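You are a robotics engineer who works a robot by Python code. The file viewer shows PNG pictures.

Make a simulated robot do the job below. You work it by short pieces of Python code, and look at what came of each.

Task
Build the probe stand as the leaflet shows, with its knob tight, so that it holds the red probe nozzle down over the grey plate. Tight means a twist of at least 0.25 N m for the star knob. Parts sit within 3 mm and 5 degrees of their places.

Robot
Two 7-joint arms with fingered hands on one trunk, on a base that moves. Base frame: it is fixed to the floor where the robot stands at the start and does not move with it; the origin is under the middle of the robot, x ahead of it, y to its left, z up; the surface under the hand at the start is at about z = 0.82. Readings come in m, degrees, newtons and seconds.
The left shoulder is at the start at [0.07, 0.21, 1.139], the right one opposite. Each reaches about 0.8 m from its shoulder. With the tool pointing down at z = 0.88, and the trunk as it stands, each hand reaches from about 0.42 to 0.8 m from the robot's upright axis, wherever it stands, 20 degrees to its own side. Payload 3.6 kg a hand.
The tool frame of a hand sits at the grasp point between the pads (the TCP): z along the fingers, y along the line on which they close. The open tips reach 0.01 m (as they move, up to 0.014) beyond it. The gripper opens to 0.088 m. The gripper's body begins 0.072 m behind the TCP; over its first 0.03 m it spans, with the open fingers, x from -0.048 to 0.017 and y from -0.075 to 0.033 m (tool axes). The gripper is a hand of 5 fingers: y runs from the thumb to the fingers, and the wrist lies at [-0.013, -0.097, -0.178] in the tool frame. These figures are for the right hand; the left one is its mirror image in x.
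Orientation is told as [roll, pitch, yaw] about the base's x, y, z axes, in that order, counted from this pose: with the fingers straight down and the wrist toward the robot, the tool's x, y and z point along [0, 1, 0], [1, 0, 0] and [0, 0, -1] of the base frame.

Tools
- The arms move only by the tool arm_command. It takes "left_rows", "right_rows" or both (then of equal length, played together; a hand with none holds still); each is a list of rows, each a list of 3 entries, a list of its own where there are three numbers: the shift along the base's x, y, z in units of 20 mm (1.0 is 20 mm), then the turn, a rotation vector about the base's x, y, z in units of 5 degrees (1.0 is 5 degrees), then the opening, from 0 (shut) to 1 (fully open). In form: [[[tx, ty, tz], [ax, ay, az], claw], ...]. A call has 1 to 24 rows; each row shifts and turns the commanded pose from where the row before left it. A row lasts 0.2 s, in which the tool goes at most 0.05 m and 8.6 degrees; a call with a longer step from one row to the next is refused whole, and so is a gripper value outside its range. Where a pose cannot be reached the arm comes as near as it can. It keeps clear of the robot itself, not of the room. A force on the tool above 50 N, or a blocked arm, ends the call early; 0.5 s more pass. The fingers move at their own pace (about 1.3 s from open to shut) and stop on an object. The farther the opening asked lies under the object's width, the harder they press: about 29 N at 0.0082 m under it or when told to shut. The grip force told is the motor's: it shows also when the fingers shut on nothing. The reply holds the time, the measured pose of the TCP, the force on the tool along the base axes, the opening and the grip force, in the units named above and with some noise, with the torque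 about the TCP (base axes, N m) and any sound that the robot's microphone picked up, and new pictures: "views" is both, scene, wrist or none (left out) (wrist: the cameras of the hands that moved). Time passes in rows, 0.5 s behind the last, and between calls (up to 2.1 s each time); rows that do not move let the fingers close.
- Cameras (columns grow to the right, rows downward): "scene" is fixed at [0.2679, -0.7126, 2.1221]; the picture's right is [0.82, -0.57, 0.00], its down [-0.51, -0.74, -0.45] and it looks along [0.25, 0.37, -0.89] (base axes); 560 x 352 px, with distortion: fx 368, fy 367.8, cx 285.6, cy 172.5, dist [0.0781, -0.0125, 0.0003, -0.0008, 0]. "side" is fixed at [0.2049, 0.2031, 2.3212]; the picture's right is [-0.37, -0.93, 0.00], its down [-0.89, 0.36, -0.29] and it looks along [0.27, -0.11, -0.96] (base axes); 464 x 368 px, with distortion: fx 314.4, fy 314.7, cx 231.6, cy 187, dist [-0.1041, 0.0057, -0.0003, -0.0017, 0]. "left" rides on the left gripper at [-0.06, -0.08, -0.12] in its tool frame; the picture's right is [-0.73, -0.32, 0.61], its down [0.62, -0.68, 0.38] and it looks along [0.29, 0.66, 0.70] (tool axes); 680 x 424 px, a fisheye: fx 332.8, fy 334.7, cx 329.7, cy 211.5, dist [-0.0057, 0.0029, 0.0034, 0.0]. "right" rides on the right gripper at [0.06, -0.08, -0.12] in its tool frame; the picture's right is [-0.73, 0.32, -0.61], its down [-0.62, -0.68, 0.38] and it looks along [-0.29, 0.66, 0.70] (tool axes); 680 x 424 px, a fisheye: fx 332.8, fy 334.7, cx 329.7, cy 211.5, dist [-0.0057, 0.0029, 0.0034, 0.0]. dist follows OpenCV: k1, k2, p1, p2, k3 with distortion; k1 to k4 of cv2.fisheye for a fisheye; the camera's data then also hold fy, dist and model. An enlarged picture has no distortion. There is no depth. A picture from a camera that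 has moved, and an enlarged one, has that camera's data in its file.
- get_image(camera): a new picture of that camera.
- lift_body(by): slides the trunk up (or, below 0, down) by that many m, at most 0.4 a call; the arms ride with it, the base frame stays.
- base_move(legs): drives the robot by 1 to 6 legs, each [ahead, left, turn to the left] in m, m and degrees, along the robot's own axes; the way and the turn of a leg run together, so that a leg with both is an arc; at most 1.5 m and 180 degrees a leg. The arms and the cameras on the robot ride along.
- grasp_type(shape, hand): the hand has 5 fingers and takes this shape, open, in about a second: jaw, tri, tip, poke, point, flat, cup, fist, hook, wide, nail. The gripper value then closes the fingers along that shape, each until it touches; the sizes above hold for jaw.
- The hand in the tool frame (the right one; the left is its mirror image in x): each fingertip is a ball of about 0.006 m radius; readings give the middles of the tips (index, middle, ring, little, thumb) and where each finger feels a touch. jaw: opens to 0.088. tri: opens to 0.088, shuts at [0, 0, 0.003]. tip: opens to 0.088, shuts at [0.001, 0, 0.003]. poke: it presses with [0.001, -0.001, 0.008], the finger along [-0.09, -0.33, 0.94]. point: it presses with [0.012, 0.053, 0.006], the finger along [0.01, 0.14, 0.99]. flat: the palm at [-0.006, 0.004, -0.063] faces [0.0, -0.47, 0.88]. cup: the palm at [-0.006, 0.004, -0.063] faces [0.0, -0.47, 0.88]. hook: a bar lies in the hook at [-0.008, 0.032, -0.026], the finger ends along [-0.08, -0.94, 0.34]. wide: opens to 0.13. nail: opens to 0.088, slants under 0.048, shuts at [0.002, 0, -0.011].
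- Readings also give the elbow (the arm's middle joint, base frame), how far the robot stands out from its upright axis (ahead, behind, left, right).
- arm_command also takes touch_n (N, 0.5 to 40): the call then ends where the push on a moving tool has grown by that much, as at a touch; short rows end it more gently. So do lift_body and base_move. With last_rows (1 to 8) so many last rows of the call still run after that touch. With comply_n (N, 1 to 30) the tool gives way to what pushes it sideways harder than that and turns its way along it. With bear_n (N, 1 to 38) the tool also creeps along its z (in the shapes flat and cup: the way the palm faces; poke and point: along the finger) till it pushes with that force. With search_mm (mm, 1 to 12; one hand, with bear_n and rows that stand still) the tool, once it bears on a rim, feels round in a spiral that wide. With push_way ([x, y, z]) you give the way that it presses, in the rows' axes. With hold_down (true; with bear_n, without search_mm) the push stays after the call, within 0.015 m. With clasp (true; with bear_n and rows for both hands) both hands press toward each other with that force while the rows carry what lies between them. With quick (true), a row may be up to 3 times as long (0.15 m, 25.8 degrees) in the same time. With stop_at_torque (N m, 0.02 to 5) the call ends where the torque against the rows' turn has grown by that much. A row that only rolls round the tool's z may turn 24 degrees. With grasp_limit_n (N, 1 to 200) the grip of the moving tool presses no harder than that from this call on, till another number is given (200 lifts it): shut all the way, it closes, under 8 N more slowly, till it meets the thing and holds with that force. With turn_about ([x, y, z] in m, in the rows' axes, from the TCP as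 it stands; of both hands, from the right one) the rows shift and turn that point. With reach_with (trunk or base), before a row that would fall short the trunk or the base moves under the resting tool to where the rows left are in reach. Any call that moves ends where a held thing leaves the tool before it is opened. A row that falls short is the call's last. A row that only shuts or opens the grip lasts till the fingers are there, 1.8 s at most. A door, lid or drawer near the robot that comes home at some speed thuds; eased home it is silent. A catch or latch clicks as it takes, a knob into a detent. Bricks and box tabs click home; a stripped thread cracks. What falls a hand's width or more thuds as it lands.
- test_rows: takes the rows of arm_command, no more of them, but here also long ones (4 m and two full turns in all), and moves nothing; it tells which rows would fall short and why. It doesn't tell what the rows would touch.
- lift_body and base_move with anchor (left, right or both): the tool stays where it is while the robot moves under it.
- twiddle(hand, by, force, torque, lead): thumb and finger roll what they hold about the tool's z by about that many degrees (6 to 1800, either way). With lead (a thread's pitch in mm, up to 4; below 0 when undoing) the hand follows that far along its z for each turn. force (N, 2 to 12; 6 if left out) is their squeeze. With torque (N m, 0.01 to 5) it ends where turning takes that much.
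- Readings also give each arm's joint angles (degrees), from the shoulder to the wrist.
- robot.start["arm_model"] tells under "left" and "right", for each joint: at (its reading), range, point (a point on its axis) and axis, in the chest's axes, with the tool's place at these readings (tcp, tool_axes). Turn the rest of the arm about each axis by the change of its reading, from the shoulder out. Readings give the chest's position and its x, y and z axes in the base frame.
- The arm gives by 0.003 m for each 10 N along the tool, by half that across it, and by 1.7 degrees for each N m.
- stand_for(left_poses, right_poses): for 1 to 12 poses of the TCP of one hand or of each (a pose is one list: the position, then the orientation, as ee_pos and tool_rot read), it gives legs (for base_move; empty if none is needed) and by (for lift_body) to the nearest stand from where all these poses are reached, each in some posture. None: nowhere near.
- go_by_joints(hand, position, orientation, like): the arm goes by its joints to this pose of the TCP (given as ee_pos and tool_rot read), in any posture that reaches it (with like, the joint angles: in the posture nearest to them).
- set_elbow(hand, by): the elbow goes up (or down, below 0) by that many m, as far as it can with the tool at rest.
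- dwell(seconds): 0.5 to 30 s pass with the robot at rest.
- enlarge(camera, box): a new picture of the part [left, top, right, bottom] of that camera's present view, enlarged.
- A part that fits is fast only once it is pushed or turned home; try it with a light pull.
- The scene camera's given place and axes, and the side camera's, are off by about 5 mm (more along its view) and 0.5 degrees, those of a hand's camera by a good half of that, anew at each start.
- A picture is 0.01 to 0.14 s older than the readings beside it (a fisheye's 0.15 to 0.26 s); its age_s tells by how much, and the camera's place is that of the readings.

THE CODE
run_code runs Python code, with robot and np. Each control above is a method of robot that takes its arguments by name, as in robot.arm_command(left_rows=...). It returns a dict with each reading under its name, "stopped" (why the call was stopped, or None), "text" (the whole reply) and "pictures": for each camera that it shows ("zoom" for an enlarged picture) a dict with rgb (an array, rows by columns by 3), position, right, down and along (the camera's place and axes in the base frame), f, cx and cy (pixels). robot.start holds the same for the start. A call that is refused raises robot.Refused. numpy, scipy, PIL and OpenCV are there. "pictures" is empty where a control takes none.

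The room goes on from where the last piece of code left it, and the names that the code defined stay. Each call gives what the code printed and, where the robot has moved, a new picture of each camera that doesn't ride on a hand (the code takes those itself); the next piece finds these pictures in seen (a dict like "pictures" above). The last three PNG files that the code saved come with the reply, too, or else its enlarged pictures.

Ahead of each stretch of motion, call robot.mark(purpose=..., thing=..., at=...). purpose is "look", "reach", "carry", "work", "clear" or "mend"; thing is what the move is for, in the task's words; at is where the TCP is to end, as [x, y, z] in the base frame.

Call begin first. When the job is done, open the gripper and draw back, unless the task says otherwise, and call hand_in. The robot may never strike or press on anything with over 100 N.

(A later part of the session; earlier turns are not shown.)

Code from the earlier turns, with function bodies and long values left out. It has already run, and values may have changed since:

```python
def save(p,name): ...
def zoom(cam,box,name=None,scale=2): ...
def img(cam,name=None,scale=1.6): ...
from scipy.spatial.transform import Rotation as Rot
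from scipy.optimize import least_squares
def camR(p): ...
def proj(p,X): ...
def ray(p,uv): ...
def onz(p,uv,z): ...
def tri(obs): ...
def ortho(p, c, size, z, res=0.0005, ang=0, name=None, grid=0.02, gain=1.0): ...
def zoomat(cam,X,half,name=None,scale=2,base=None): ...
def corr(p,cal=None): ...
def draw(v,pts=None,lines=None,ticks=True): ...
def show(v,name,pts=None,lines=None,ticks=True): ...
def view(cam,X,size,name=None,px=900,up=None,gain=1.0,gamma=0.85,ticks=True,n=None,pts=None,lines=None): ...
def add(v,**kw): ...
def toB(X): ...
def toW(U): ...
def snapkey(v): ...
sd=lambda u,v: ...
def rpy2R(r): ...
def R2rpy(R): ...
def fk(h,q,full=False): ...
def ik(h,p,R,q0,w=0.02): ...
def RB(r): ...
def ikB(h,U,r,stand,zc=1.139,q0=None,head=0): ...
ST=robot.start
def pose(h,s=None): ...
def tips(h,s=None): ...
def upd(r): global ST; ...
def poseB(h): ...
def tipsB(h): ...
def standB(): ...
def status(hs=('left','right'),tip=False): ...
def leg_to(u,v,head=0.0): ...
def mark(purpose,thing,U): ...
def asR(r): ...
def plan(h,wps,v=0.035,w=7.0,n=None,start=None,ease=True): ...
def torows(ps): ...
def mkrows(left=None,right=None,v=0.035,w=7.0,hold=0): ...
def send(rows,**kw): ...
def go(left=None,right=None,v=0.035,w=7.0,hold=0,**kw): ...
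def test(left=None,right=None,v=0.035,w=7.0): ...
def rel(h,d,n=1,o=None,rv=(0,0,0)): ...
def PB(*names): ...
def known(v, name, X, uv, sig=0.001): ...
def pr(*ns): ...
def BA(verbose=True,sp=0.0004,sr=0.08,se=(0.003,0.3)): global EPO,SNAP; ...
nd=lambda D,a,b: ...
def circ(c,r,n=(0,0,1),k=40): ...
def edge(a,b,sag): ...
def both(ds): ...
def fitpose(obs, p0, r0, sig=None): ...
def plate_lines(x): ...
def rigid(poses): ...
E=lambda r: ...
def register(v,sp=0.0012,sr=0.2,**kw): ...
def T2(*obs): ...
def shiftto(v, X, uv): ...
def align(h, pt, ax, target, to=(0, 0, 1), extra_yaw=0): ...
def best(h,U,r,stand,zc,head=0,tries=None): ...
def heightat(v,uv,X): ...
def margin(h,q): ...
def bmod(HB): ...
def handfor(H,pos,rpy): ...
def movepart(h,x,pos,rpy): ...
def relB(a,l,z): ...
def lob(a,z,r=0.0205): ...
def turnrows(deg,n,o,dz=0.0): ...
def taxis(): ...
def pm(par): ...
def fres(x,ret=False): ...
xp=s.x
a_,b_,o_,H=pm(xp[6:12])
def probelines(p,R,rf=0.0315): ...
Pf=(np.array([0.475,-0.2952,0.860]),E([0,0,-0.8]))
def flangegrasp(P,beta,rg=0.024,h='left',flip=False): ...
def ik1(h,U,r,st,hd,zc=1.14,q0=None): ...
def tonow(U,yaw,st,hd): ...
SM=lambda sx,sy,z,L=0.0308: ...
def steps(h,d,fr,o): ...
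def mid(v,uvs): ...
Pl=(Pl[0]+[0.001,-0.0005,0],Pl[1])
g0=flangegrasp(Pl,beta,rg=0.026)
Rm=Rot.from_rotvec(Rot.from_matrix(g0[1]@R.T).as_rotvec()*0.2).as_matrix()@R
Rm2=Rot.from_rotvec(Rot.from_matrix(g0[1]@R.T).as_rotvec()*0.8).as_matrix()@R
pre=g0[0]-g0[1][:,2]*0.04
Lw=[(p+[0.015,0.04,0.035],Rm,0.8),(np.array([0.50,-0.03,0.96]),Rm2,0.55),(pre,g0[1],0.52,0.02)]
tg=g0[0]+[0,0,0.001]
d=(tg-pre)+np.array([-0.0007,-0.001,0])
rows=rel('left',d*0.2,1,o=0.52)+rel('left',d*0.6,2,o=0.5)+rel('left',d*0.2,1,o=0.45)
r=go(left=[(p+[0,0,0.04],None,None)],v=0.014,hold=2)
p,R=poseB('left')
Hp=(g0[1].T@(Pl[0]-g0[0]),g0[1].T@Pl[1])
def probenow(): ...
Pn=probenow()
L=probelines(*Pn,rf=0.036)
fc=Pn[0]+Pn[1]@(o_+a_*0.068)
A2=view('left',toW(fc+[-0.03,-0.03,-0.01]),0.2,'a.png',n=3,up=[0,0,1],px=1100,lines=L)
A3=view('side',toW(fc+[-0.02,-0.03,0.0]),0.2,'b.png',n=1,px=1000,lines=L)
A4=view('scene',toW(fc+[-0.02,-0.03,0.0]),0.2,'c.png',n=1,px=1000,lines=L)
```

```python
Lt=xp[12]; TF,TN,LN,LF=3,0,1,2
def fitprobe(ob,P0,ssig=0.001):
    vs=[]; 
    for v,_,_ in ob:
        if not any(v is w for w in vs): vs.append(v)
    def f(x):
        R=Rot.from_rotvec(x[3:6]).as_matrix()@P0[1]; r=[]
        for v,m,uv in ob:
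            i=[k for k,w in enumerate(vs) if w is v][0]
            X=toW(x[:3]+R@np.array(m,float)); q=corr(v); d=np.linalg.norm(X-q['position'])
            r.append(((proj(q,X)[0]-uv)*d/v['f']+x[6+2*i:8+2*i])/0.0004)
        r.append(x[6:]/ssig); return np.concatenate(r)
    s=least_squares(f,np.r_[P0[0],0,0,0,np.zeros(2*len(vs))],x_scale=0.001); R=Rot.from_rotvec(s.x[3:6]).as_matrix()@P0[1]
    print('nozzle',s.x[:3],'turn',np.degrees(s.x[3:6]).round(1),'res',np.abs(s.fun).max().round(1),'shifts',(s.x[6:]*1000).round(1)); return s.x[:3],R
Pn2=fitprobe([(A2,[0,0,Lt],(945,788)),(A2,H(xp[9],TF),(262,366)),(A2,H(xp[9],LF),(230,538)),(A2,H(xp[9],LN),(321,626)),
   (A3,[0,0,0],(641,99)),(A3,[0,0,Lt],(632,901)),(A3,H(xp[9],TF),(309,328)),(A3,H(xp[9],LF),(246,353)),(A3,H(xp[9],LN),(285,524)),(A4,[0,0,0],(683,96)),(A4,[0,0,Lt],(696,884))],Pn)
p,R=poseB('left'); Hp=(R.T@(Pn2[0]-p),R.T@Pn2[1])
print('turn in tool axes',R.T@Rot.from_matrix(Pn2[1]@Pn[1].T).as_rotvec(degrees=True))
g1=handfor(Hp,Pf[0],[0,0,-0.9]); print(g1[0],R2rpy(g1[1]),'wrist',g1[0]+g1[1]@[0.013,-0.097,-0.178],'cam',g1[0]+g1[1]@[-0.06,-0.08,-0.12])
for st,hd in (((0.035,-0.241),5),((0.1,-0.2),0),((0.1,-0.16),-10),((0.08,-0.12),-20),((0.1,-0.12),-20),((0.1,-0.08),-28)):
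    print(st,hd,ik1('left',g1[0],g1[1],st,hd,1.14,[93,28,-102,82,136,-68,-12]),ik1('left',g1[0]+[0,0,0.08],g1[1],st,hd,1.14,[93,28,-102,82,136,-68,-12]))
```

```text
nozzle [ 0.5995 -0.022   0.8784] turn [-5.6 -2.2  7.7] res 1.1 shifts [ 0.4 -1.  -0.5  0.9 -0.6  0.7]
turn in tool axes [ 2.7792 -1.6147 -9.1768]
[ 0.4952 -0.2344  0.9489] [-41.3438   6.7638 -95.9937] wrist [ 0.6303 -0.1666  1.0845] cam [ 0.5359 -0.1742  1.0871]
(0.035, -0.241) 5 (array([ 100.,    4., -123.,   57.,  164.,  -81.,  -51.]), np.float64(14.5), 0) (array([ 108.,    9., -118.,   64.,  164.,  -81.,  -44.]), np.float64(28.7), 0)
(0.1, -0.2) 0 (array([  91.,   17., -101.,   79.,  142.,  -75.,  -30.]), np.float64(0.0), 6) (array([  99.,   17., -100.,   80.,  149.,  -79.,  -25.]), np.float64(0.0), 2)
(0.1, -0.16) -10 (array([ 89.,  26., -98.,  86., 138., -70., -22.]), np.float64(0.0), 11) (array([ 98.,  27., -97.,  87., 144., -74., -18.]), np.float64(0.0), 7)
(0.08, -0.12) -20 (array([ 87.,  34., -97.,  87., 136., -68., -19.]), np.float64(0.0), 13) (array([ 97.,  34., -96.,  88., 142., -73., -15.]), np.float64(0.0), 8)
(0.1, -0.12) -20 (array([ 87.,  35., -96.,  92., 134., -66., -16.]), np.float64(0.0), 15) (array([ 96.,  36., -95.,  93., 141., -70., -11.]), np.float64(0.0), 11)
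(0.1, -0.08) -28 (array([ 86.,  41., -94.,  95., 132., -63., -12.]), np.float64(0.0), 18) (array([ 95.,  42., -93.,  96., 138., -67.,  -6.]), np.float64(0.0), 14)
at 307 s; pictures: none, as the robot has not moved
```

```python
ST4=((0.10,-0.10),-24)
(u0,v0),h0=standB(); Qz=E([0,0,h0-ST4[1]])
tp=Qz@(g1[0]+[0,0,0.08]-[*ST4[0],0])+[u0,v0,0]; tR=Qz@g1[1]; print(tp,R2rpy(tR))
p,R=poseB('left')
fr=lambda f: Rot.from_rotvec(Rot.from_matrix(tR@R.T).as_rotvec()*f).as_matrix()@R
Lw=[(p+[0,-0.005,0.04],fr(0.08),None),(np.array([0.49,-0.06,1.02]),fr(0.55),None),(tp,tR,None)]
test(left=Lw,v=0.025,w=6.5)
S,hd=standB(); q=np.array(ST['left_joint angles'],float)
for P_,R_,o in plan('left',Lw,v=0.025,w=6.5):
    q,e1,e2=ikB('left',P_,R_,S,1.14,q,hd); Pp=P_+R_@Hp[0]; Rq=R_@Hp[1]
    print(P_.round(3),q.round(0),round(e1,1),'noz',Pp.round(3),'tail',(Pp+Rq[:,2]*Lt).round(3))
# right hand while riding along
pr_,Rr_=poseB('right')
for f in (0.25,0.5,0.75,1):
    Qf=E([0,0,f*(ST4[1]-h0)]); s=np.array([u0,v0,0])+f*(np.array([*ST4[0],0])-[u0,v0,0]); print((Qf@(pr_-[u0,v0,0])+s).round(3),(Qf@(toB(ST['right_elbow'])-[u0,v0,0])+s).round(3))
```

```text
[ 0.4456 -0.1658  1.0289] [-41.3438   6.7638 -66.8144]
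17 rows: every row is in reach
left fingertips at the last pose, as now bent (base frame): [[0.478, -0.01, 1.028], [0.484, 0.0, 1.019], [0.493, 0.01, 1.014], [0.502, 0.023, 1.012], [0.464, 0.01, 1.031]]
[0.51  0.031 0.912] [  89.   72. -107.  129.   40.  -39.  -35.] 0.0 noz [ 0.6   -0.022  0.878] tail [ 0.435 -0.02   0.871]
[0.51  0.03  0.924] [ 85.  72. -99. 129.  48. -42. -40.] 0.0 noz [ 0.599 -0.023  0.888] tail [ 0.434 -0.024  0.887]
[0.51  0.027 0.949] [ 86.  71. -93. 128.  60. -48. -43.] 0.0 noz [ 0.598 -0.024  0.908] tail [ 0.433 -0.03   0.92 ]
[0.507 0.016 0.96 ] [ 88.  68. -91. 127.  68. -53. -42.] 0.0 noz [ 0.593 -0.033  0.913] tail [ 0.431 -0.045  0.94 ]
[0.505 0.004 0.969] [ 92.  65. -92. 124.  75. -57. -40.] 0.0 noz [ 0.588 -0.044  0.916] tail [ 0.429 -0.06   0.96 ]
[ 0.502 -0.008  0.978] [ 97.  62. -95. 121.  83. -59. -38.] 0.0 noz [ 0.581 -0.054  0.919] tail [ 0.429 -0.075  0.979]
[ 0.499 -0.019  0.988] [102.  59. -98. 118.  91. -60. -36.] 0.0 noz [ 0.574 -0.066  0.923] tail [ 0.429 -0.089  0.998]
[ 0.497 -0.031  0.997] [ 107.   56. -101.  115.   99.  -61.  -34.] 0.0 noz [ 0.567 -0.077  0.927] tail [ 0.431 -0.103  1.017]
[ 0.494 -0.043  1.006] [ 109.   53. -103.  111.  106.  -62.  -33.] 0.0 noz [ 0.559 -0.089  0.932] tail [ 0.434 -0.117  1.035]
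[ 0.491 -0.055  1.016] [ 111.   50. -105.  107.  114.  -63.  -32.] 0.0 noz [ 0.551 -0.102  0.937] tail [ 0.437 -0.129  1.053]
[ 0.487 -0.068  1.021] [ 112.   48. -106.  104.  119.  -64.  -31.] 0.0 noz [ 0.54  -0.116  0.938] tail [ 0.439 -0.143  1.066]
[ 0.48  -0.083  1.022] [ 111.   46. -106.  102.  124.  -65.  -28.] 0.0 noz [ 0.528 -0.132  0.936] tail [ 0.441 -0.158  1.075]
[ 0.474 -0.098  1.023] [ 110.   44. -105.  100.  128.  -66.  -25.] 0.0 noz [ 0.515 -0.149  0.935] tail [ 0.443 -0.172  1.082]
[ 0.468 -0.113  1.024] [ 107.   42. -103.   98.  132.  -67.  -22.] 0.0 noz [ 0.502 -0.166  0.935] tail [ 0.446 -0.186  1.089]
[ 0.461 -0.128  1.026] [ 105.   41. -101.   97.  135.  -68.  -19.] 0.0 noz [ 0.489 -0.184  0.936] tail [ 0.449 -0.199  1.095]
[ 0.455 -0.143  1.027] [102.  40. -99.  96. 137. -68. -15.] 0.0 noz [ 0.476 -0.202  0.937] tail [ 0.452 -0.211  1.1  ]
[ 0.449 -0.158  1.028] [ 98.  39. -96.  95. 139. -69. -11.] 0.0 noz [ 0.464 -0.22   0.939] tail [ 0.456 -0.223  1.104]
[ 0.446 -0.166  1.029] [ 96.  39. -94.  95. 139. -69.  -9.] 0.0 noz [ 0.458 -0.229  0.94 ] tail [ 0.458 -0.229  1.105]
[ 0.515 -0.447  0.94 ] [ 0.243 -0.693  1.167]
[ 0.497 -0.469  0.94 ] [ 0.196 -0.678  1.167]
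[ 0.471 -0.485  0.94 ] [ 0.146 -0.655  1.167]
[ 0.44  -0.496  0.94 ] [ 0.096 -0.624  1.167]
at 307 s; pictures: scene, side
```

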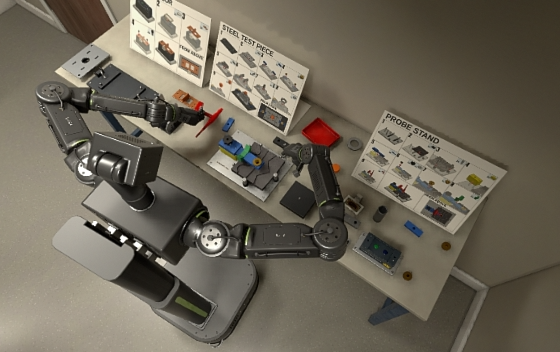

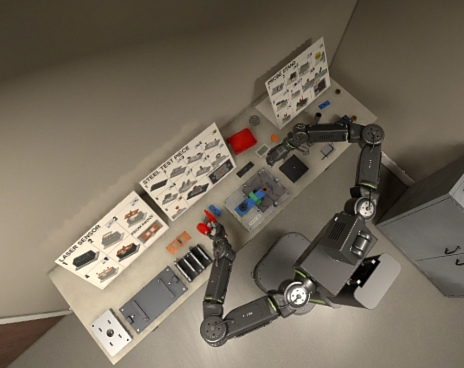

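```python
Lw=[(p+[0,-0.005,0.045],fr(0.08),None),(np.array([0.49,-0.06,1.035]),fr(0.55),None),(tp+[0,0,0.01],tR,None)]
mark('carry','red probe',g1[0]+[0,0,0.045])
r=go(left=Lw,v=0.025,w=6.5)
status(['left'],True)
ok=not r['stopped'] and np.linalg.norm(poseB('left')[0]-tp-[0,0,0.01])<0.01 and 'reach' not in r['text']
if ok:
    r=upd(robot.base_move(legs=[leg_to(0.10,-0.10,-24)]))
    status(['left','right'],True)
Pn=probenow(); print(Pn)
L=probelines(*Pn,rf=0.036)
A1=view('right',toW(Pn[0]+[0,0.02,0.03]),0.22,'a.png',n=3,up=[0,0,1],px=1000,lines=L)
A3=view('side',toW(Pn[0]+[0,0.02,0.05]),0.2,'b.png',n=1,px=1000,lines=L)
```

```text
t 311.5 stopped: None stand [ 0.035  -0.2411] 5.18 chest z 1.1371
left [ 0.4439 -0.1668  1.0387] [-41.4   6.8 -66.7] F [ 0.2 -0.1 -1.3] T [-0.   -0.03 -0.01] open 0.0078 grip 28.6 q [ 105.   38. -104.   96.  147.  -65.  -12.]
   tips [[-0.0055, 0.0103, 0.0036], [0.0095, 0.0097, 0.0039], [0.0232, 0.0101, -0.0005], [0.0358, 0.0078, -0.0105], [0.0007, -0.0135, 0.0019]]
  | left_touch: [[-0.0041, 0.0084, 0.0029], [0.0079, 0.0069, 0.0028], [0.022, 0.007, 0.001], -, [0.0008, -0.0101, 0.0025]]
  | left joints allow a turn about the tool's z of: [30.0, -110.0]
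t 313.2 stopped: None stand [ 0.0998 -0.0959] -24.32 chest z 1.1358
left [ 0.4925 -0.2355  1.0394] [-41.3   6.7 -96.3] F [-0.9 -0.2 -0.3] T [-0.02 -0.   -0.02] open 0.0079 grip 28.5 q [ 105.   38. -104.   96.  147.  -65.  -12.]
   tips [[-0.0054, 0.0114, 0.0031], [0.0092, 0.0102, 0.0038], [0.0245, 0.0091, -0.0003], [0.0358, 0.0078, -0.0105], [0.0007, -0.0135, 0.0019]]
right [ 0.4393 -0.4968  0.9402] [ 0.3 -0.1 46.5] F [ 0.3 -0.6 -0.2] T [ 0.02 -0.01 -0.01] open 0.0476 grip 0.1 q [ 106.   67. -112.  108.  117.  -50.  -41.]
   tips [[0.0053, 0.0298, 0.0033], [-0.0091, 0.0297, 0.0028], [-0.023, 0.0303, 0.0004], [-0.036, 0.0318, -0.0093], [0.0005, -0.0301, 0.0024]]
  | left_touch: [[-0.0049, 0.0077, 0.0027], [0.0083, 0.0072, 0.0034], [0.0218, 0.006, 0.0008], -, [-0.0005, -0.0098, 0.0019]]
(array([ 0.472 , -0.2963,  0.9506]), array([[ 0.9998,  0.0215, -0.0006],
       [-0.0215,  0.9998,  0.0012],
       [ 0.0007, -0.0012,  1.    ]]))
at 313 s; pictures: scene, side, a.png, b.png
```

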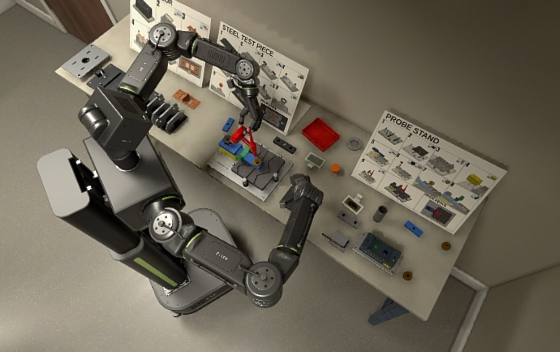

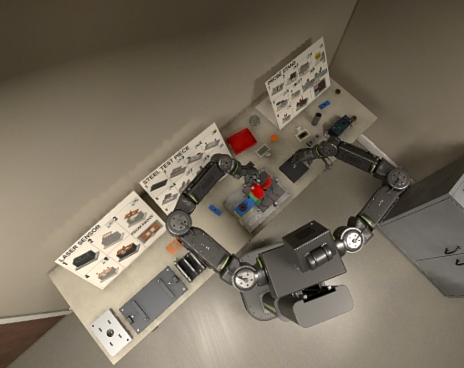

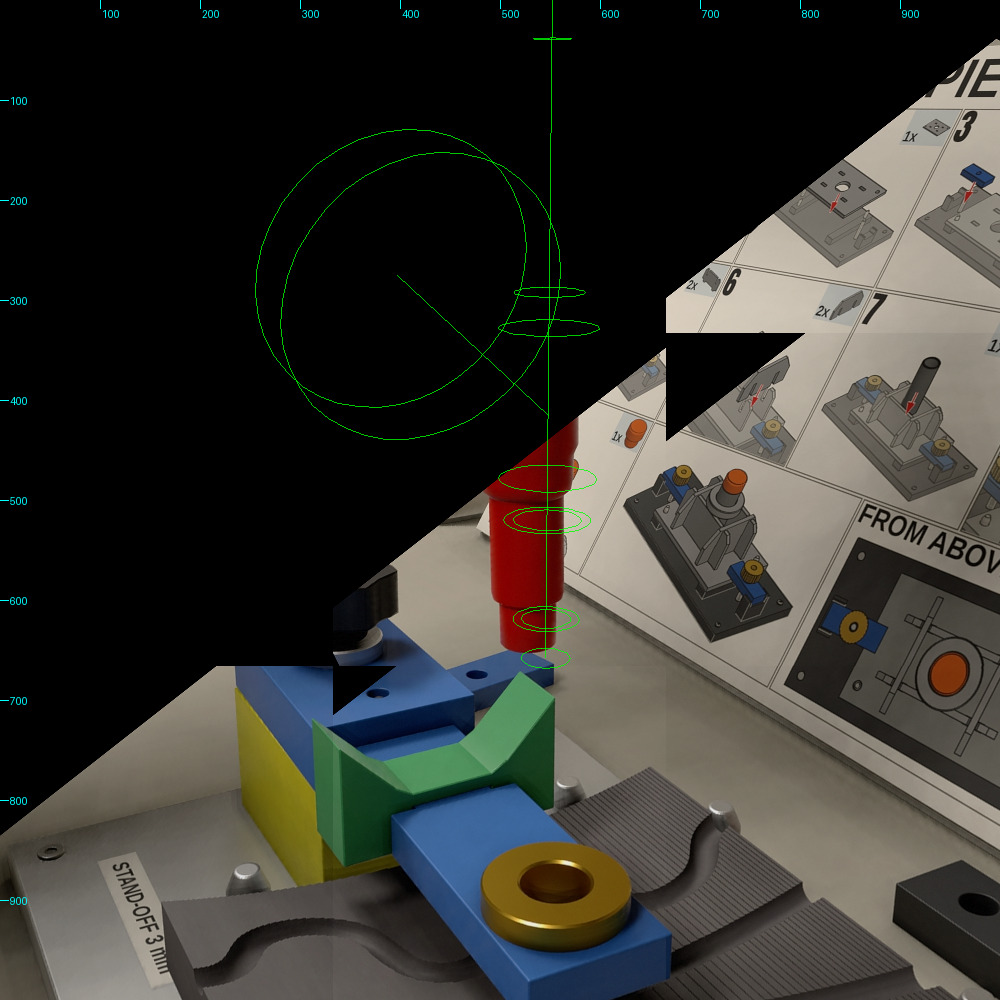

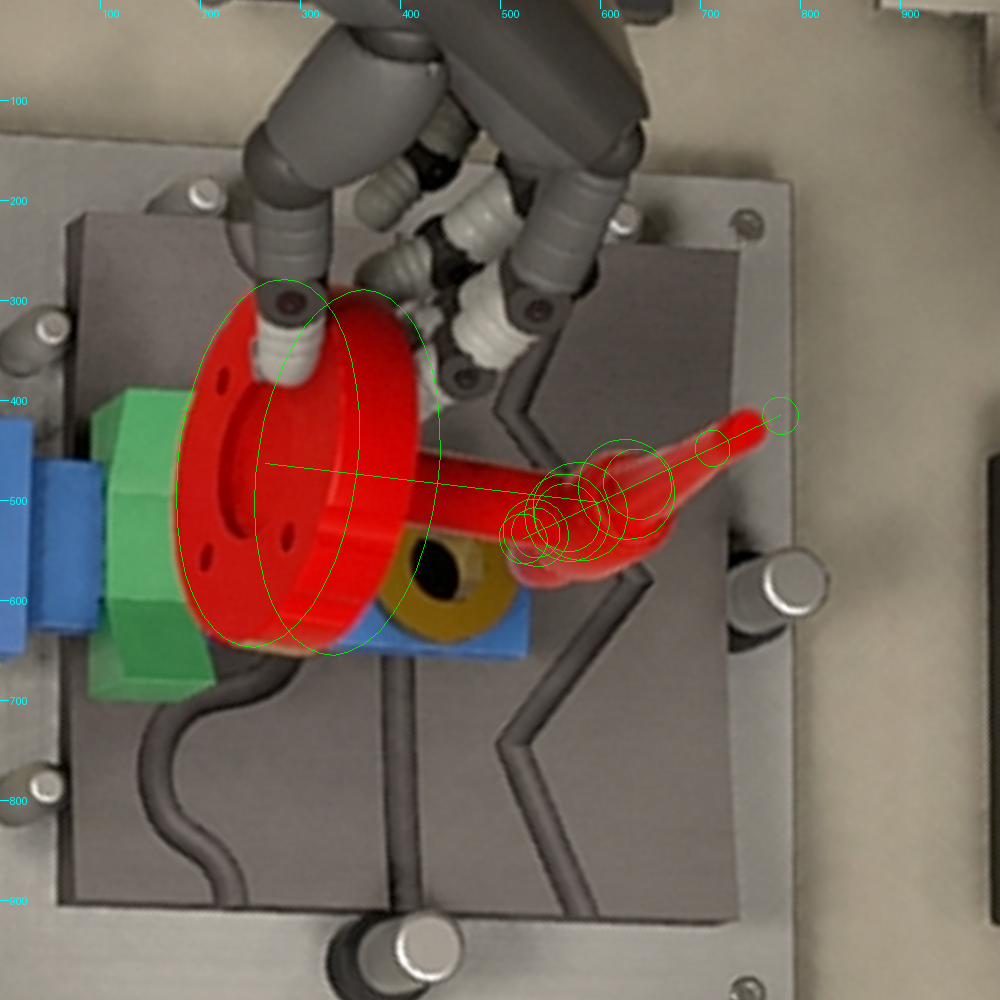

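```python
A2=view('left',toW(Pn[0]+[0,0.025,0.085]),0.17,'a.png',n=3,up=[0,0,1],px=1100,lines=L)
A4=view('scene',toW(Pn[0]+[0,0.02,0.04]),0.22,'b.png',n=1,up=[0,0,1],px=1100,lines=L)
```

```text
at 313 s; pictures: a.png, b.png
```

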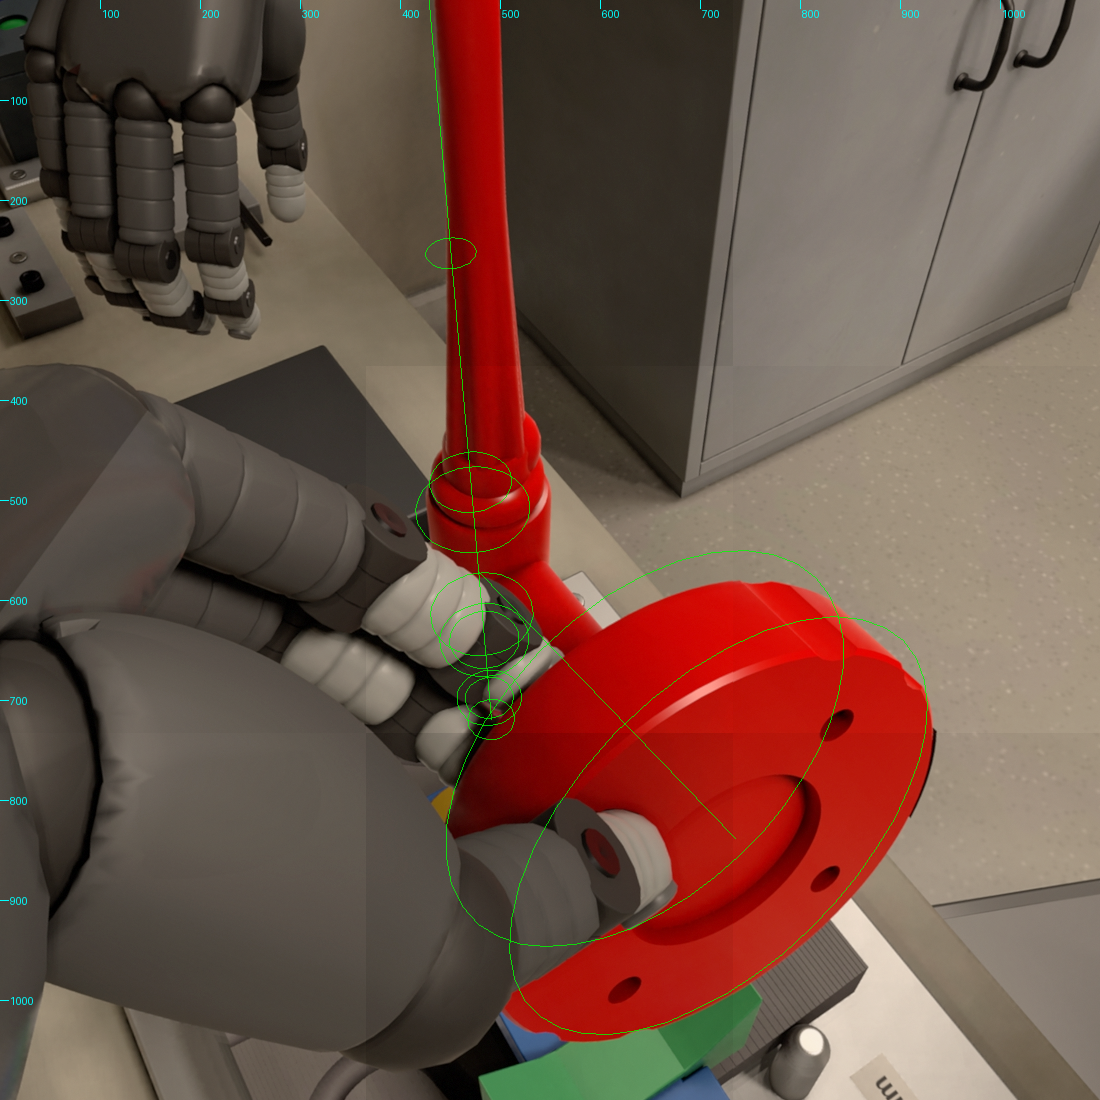

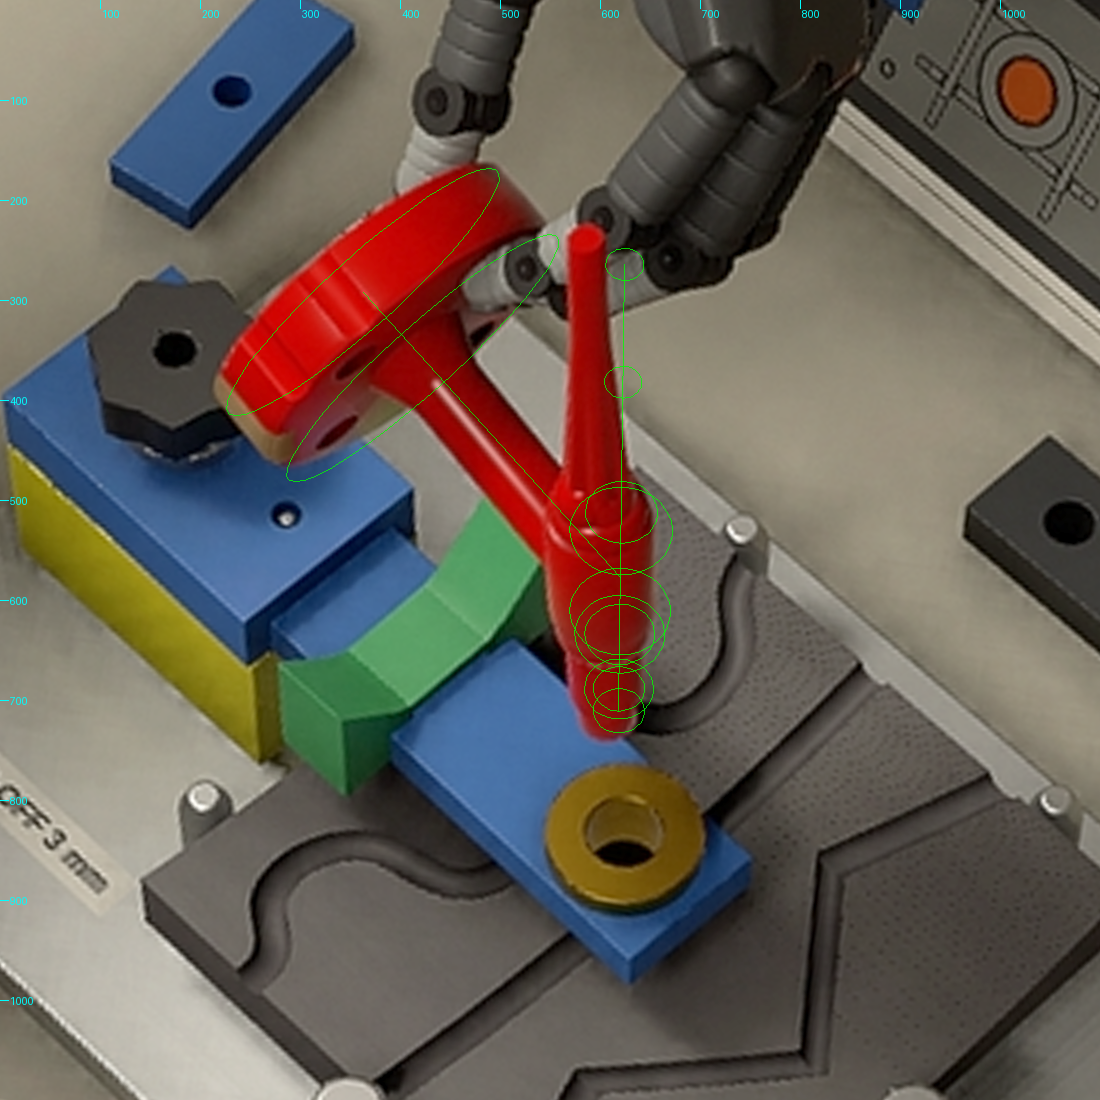

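```python
print(T2((A1,(556,882)),(A3,(447,565)),(A4,(624,833))))
bt=np.array([0.475,-0.295,0.8935]); BT=toW(bt)
B1=shiftto(A1,BT,(556,882)); B3=shiftto(A3,BT,(447,565)); B4=shiftto(A4,BT,(624,833))
Pn3=fitprobe([(A2,H(xp[9],1),(837,724)),(A2,H(xp[9],2),(825,879)),(A2,H(xp[9],3),(625,990)),
  (B3,H(xp[9],3),(224,380)),(B3,H(xp[9],2),(207,557)),(B3,H(xp[9],1),(288,537)),(B3,[0,0,Lt],(748,427)),(B3,[0,0,0],(533,556)),
  (B4,[0,0,Lt],(586,241)),(B4,[0,0,0],(607,718)),(B4,H(xp[8],1),(354,360)),(B4,H(xp[8],2),(336,433)),(B1,[0,0,0],(528,643))],Pn,ssig=0.0006)
print(Rot.from_matrix(Pn3[1]).as_euler('xyz',degrees=True))
p,R=poseB('left'); Hp=(R.T@(Pn3[0]-p),R.T@Pn3[1])
g2=handfor(Hp,bt+[0,0,0.007],[0,0,-0.9]); print(g2[0]-p,R2rpy(g2[1]))
test(left=[(g2[0]+[0,0,0.015],g2[1],None),(g2[0]-[0,0,0.041],None,None)])
mark('carry','red probe',g2[0]-[0,0,0.04])
r=go(left=[(g2[0]+[0,0,0.015],g2[1],None),(g2[0],None,None,0.01)],v=0.018,w=2,hold=2)
status(['left'],True)
Pn=probenow(); L=probelines(*Pn,rf=0.036); print(Pn[0])
A1=view('right',toW(bt+[0,0.02,0.02]),0.12,'a.png',n=2,up=[0,0,1],px=1000,lines=L)
A3=view('side',toW(bt+[0,0.015,0.06]),0.14,'b.png',n=1,px=1000,lines=L)
A4=view('scene',toW(bt+[0,0.02,0.06]),0.15,'c.png',n=1,up=[0,0,1],px=1000,lines=L)
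```

```text
(array([ 0.4746, -0.2962,  0.8946]), array([0.7, 0.6, 0.2]))
nozzle [ 0.4681 -0.2966  0.9539] turn [-2.8  0.4 -3.9] res 2.3 shifts [-1.4 -0.2 -0.3 -0.1 -0.4  0.  -1.  -0.5]
[-2.9222  0.2512 -5.1086]
[ 0.0019 -0.0012 -0.0503] [-41.1083   9.6268 -92.0912]
4 rows: every row is in reach
left fingertips at the last pose, as now bent (base frame): [[0.545, -0.058, 0.947], [0.555, -0.052, 0.939], [0.567, -0.046, 0.932], [0.581, -0.039, 0.932], [0.542, -0.033, 0.95]]
t 314.9 stopped: None stand [ 0.0996 -0.0961] -24.22 chest z 1.1365
left [ 0.4949 -0.2386  0.9888] [-41.1   9.7 -92. ] F [ 0.4  0.3 -1. ] T [-0.01 -0.03 -0.01] open 0.0084 grip 29.2 q [ 101.   38. -106.   98.  142.  -60.  -10.]
   tips [[-0.0054, 0.0114, 0.0031], [0.0092, 0.0102, 0.0038], [0.0232, 0.0091, -0.0013], [0.0358, 0.0078, -0.0105], [-0.0012, -0.0136, 0.0013]]
  | left_touch: [[-0.0053, 0.0087, 0.0031], [0.0099, 0.0069, 0.003], [0.0217, 0.0063, -0.0012], -, [-0.0003, -0.0094, 0.0021]]
  | left joints allow a turn about the tool's z of: [40.0, -120.0]
[ 0.4756 -0.2968  0.9001]
at 315 s; pictures: scene, side, a.png, b.png, c.png
```

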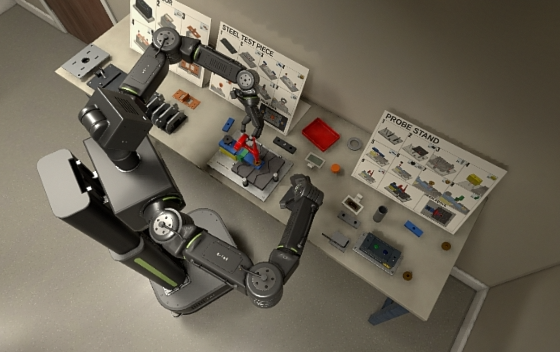

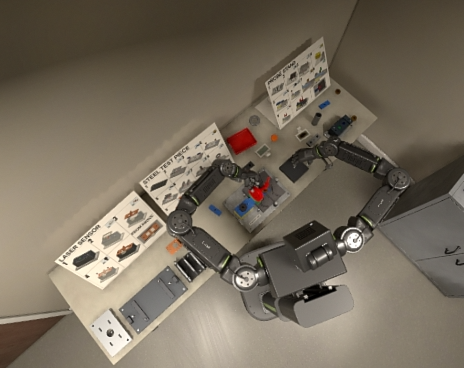

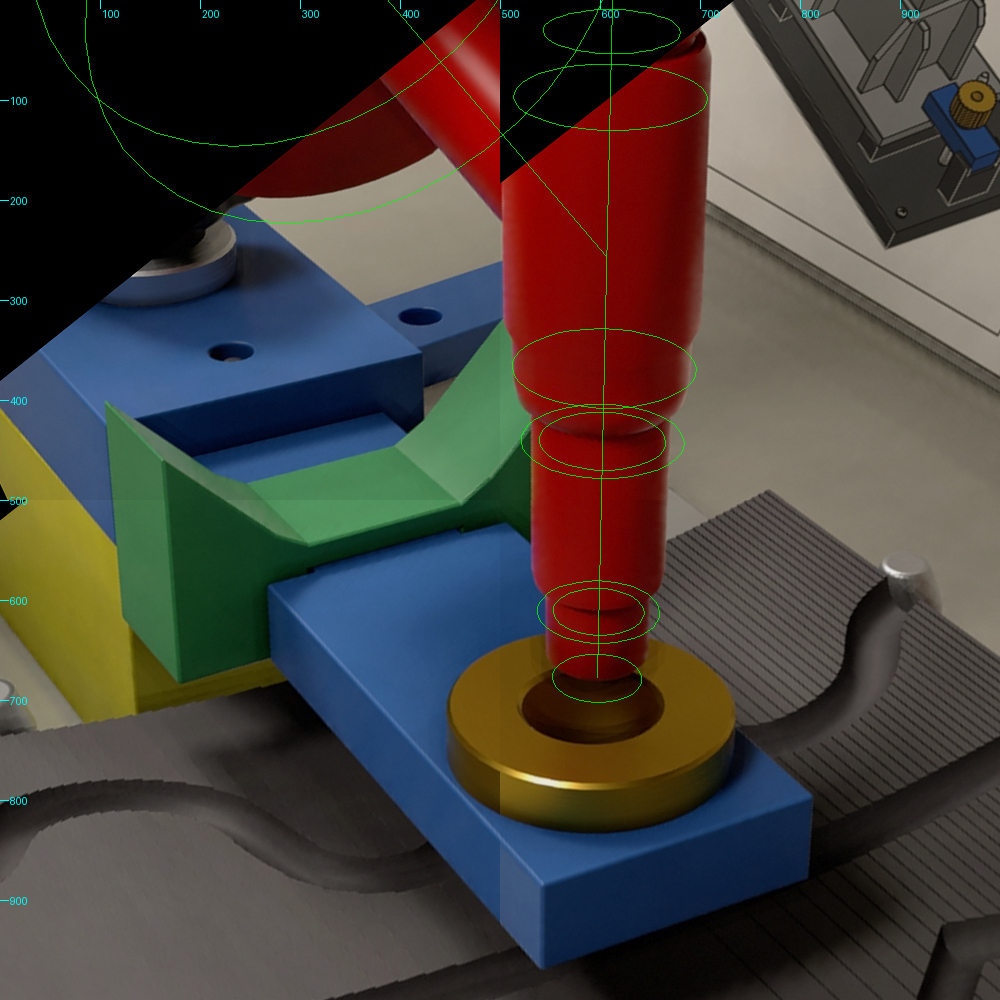

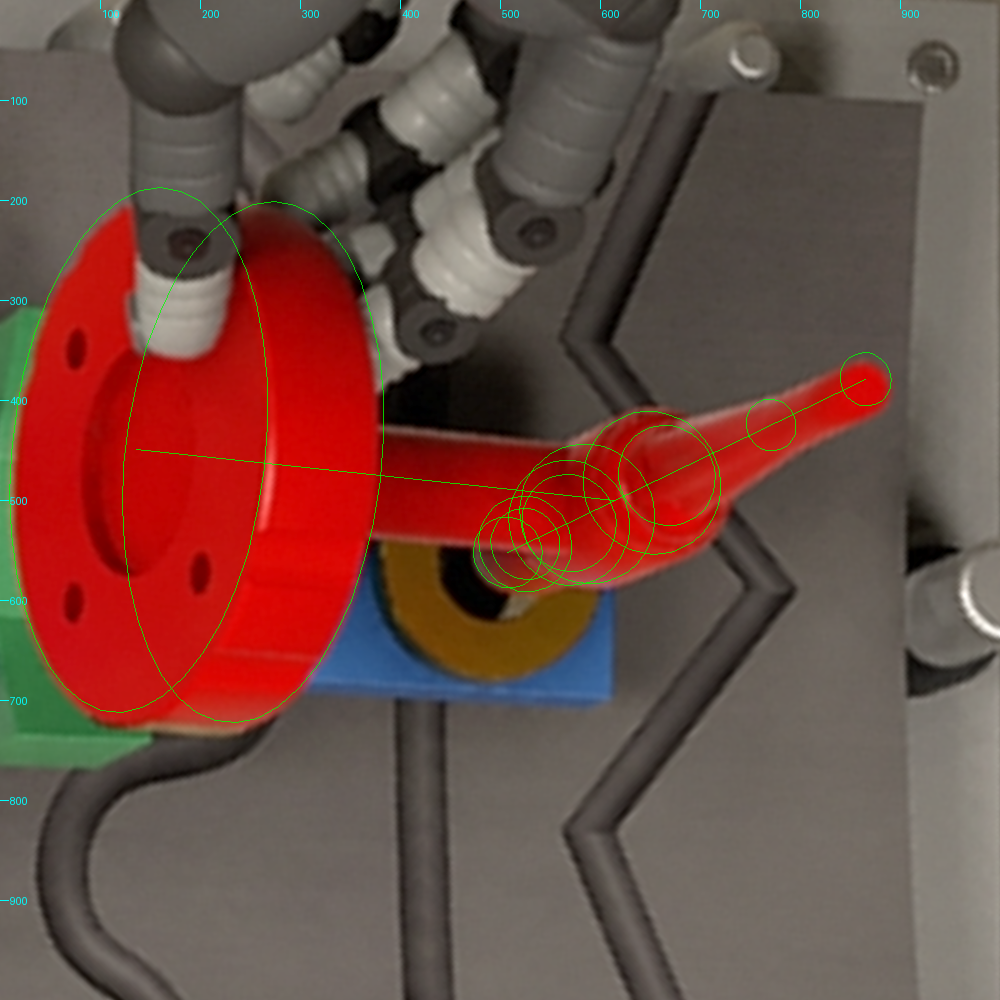

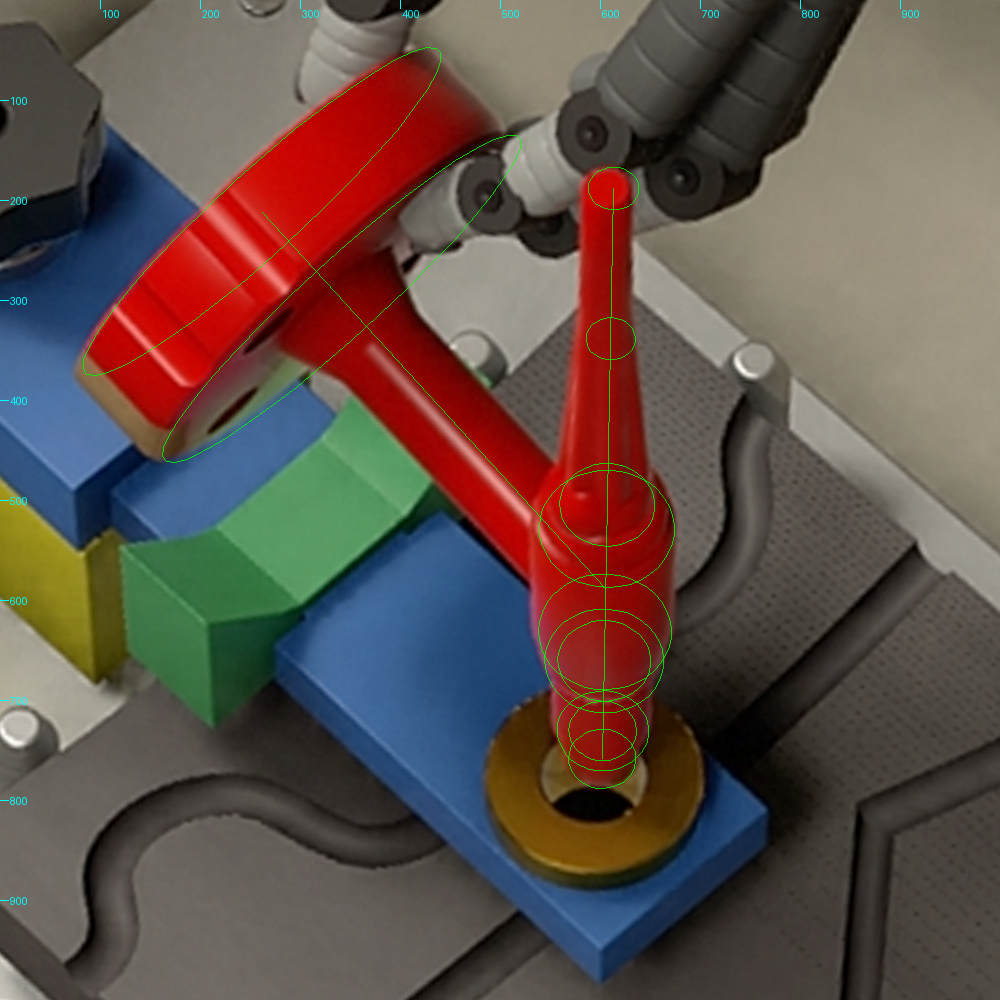

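```python
C1=view('right',toW(bt+[0,0,0.01]),0.055,'a.png',n=1,up=[0,0,1],px=900,gamma=0.7)
C3=view('side',toW(bt+[0,0,0.01]),0.06,'b.png',n=1,px=900,gamma=0.7)
C4=view('scene',toW(bt+[0,0,0.01]),0.06,'c.png',n=1,up=[0,0,1],px=900,gamma=0.7)
```

```text
at 315 s; pictures: a.png, b.png, c.png
```

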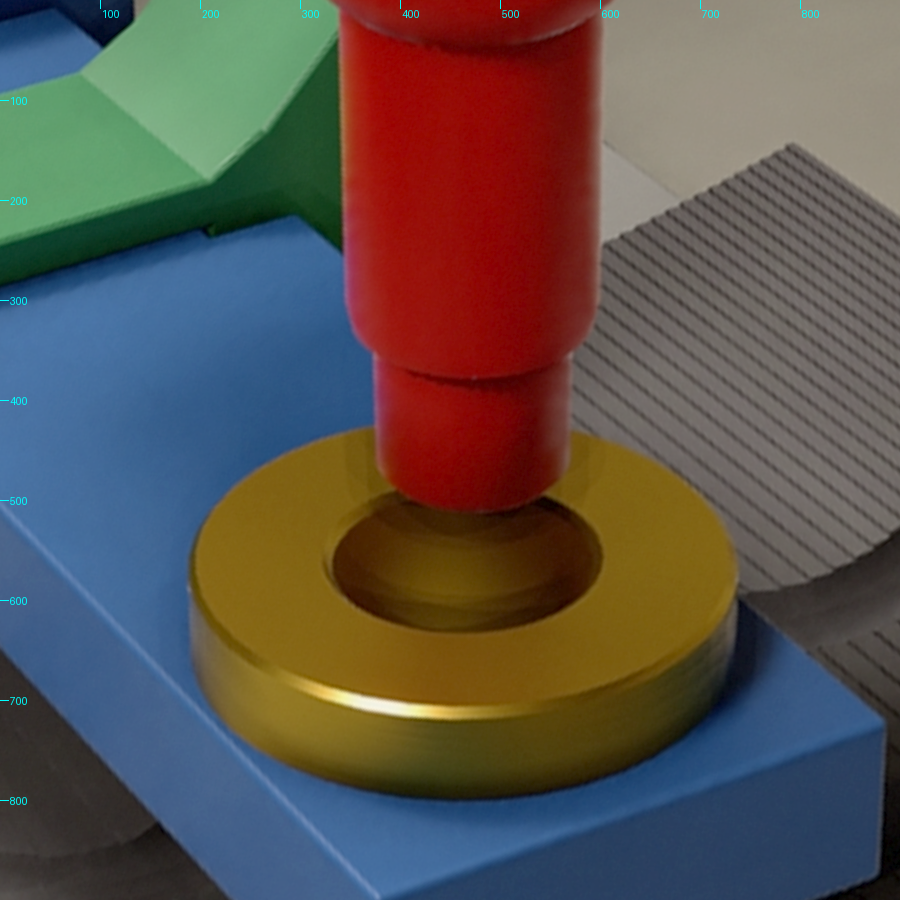

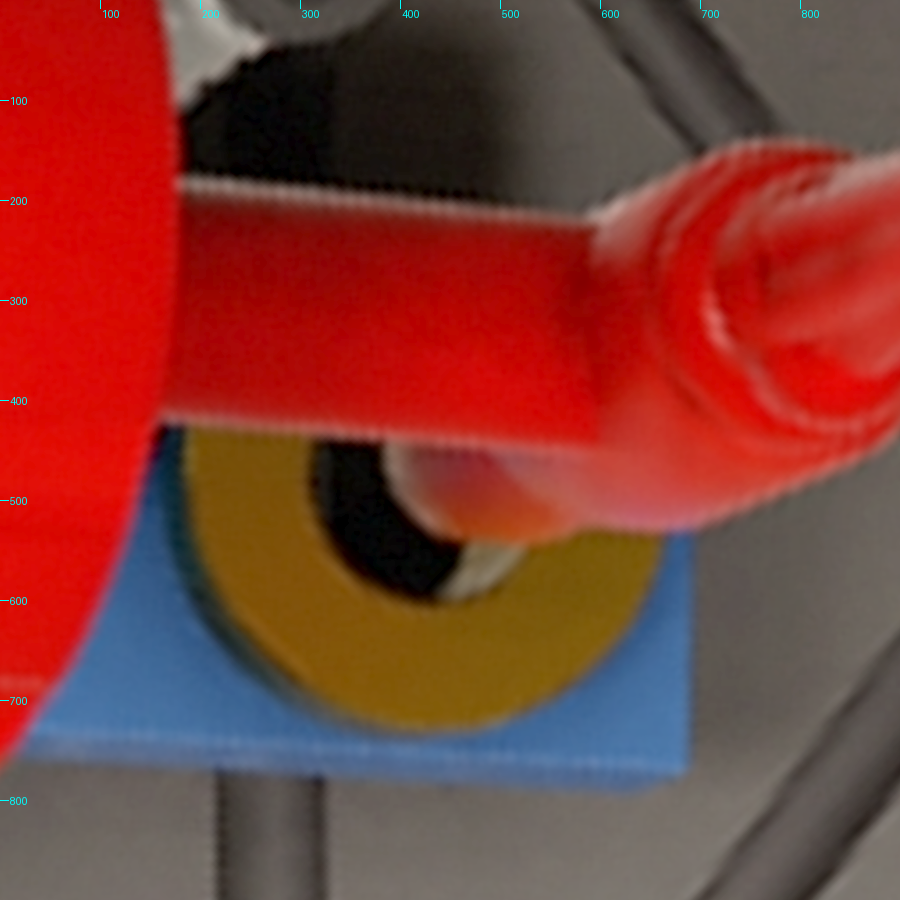

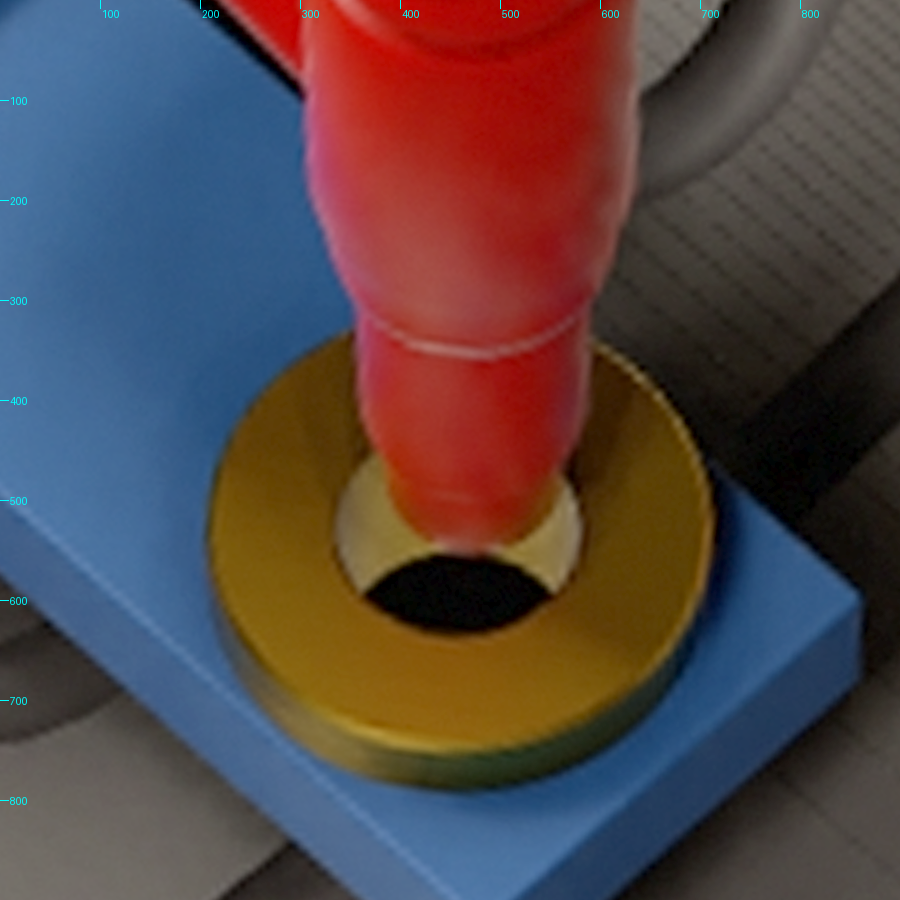

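```python
D1=shiftto(C1,BT,(463.5,559)); D3=shiftto(C3,BT,(436,482)); D4=shiftto(C4,BT,(460,526))
nz,e=T2((D1,(473,465)),(D3,(469,453)),(D4,(472,477))); print(nz-bt,e)
print('tail',T2((shiftto(A3,BT,(491,567)),(861,389)),(shiftto(A4,BT,(595,779)),(606,189)))[0]-nz)
d=bt-nz; d[2]=0
if np.linalg.norm(d)<0.002:
    rows=rel('left',d+[0,0,-0.003],1)+rel('left',[0,0,-0.009],3)+rel('left',[0,0,-0.009],4)
    r=send(dict(left_rows=rows),touch_n=3.5)
    status(['left'],True); print(probenow()[0])
    C1=view('right',toW(bt+[0,0.02,0.015]),0.12,'a.png',n=2,up=[0,0,1],px=1000,gamma=0.75)
    C3=view('side',toW(bt+[0,0.02,0.04]),0.16,'b.png',n=1,px=900,gamma=0.75)
```

```text
[ 0.0008 -0.0003  0.0068] [0.2 0.3 0.2]
tail [-0.0009 -0.      0.1649]
t 317.0 stopped: None stand [ 0.0996 -0.0961] -24.22 chest z 1.1365
left [ 0.495  -0.237   0.9686] [-41.1   9.7 -92. ] F [ 0.   0.  -0.1] T [0.02 0.   0.  ] open 0.0082 grip 28.4 q [ 100.   38. -108.   98.  142.  -58.  -11.]
   tips [[-0.0054, 0.0114, 0.0031], [0.0092, 0.0102, 0.0038], [0.0232, 0.0091, -0.0013], [0.0358, 0.0078, -0.0105], [-0.0012, -0.0136, 0.0013]]
  | left_touch: [[-0.0051, 0.0081, 0.0033], [0.0098, 0.0067, 0.0033], [0.0225, 0.0055, 0.0003], -, [0.0003, -0.0099, 0.0024]]
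  | left joints allow a turn about the tool's z of: [40.0, -120.0]
[ 0.4757 -0.2952  0.8799]
at 317 s; pictures: scene, side, a.png, b.png
```

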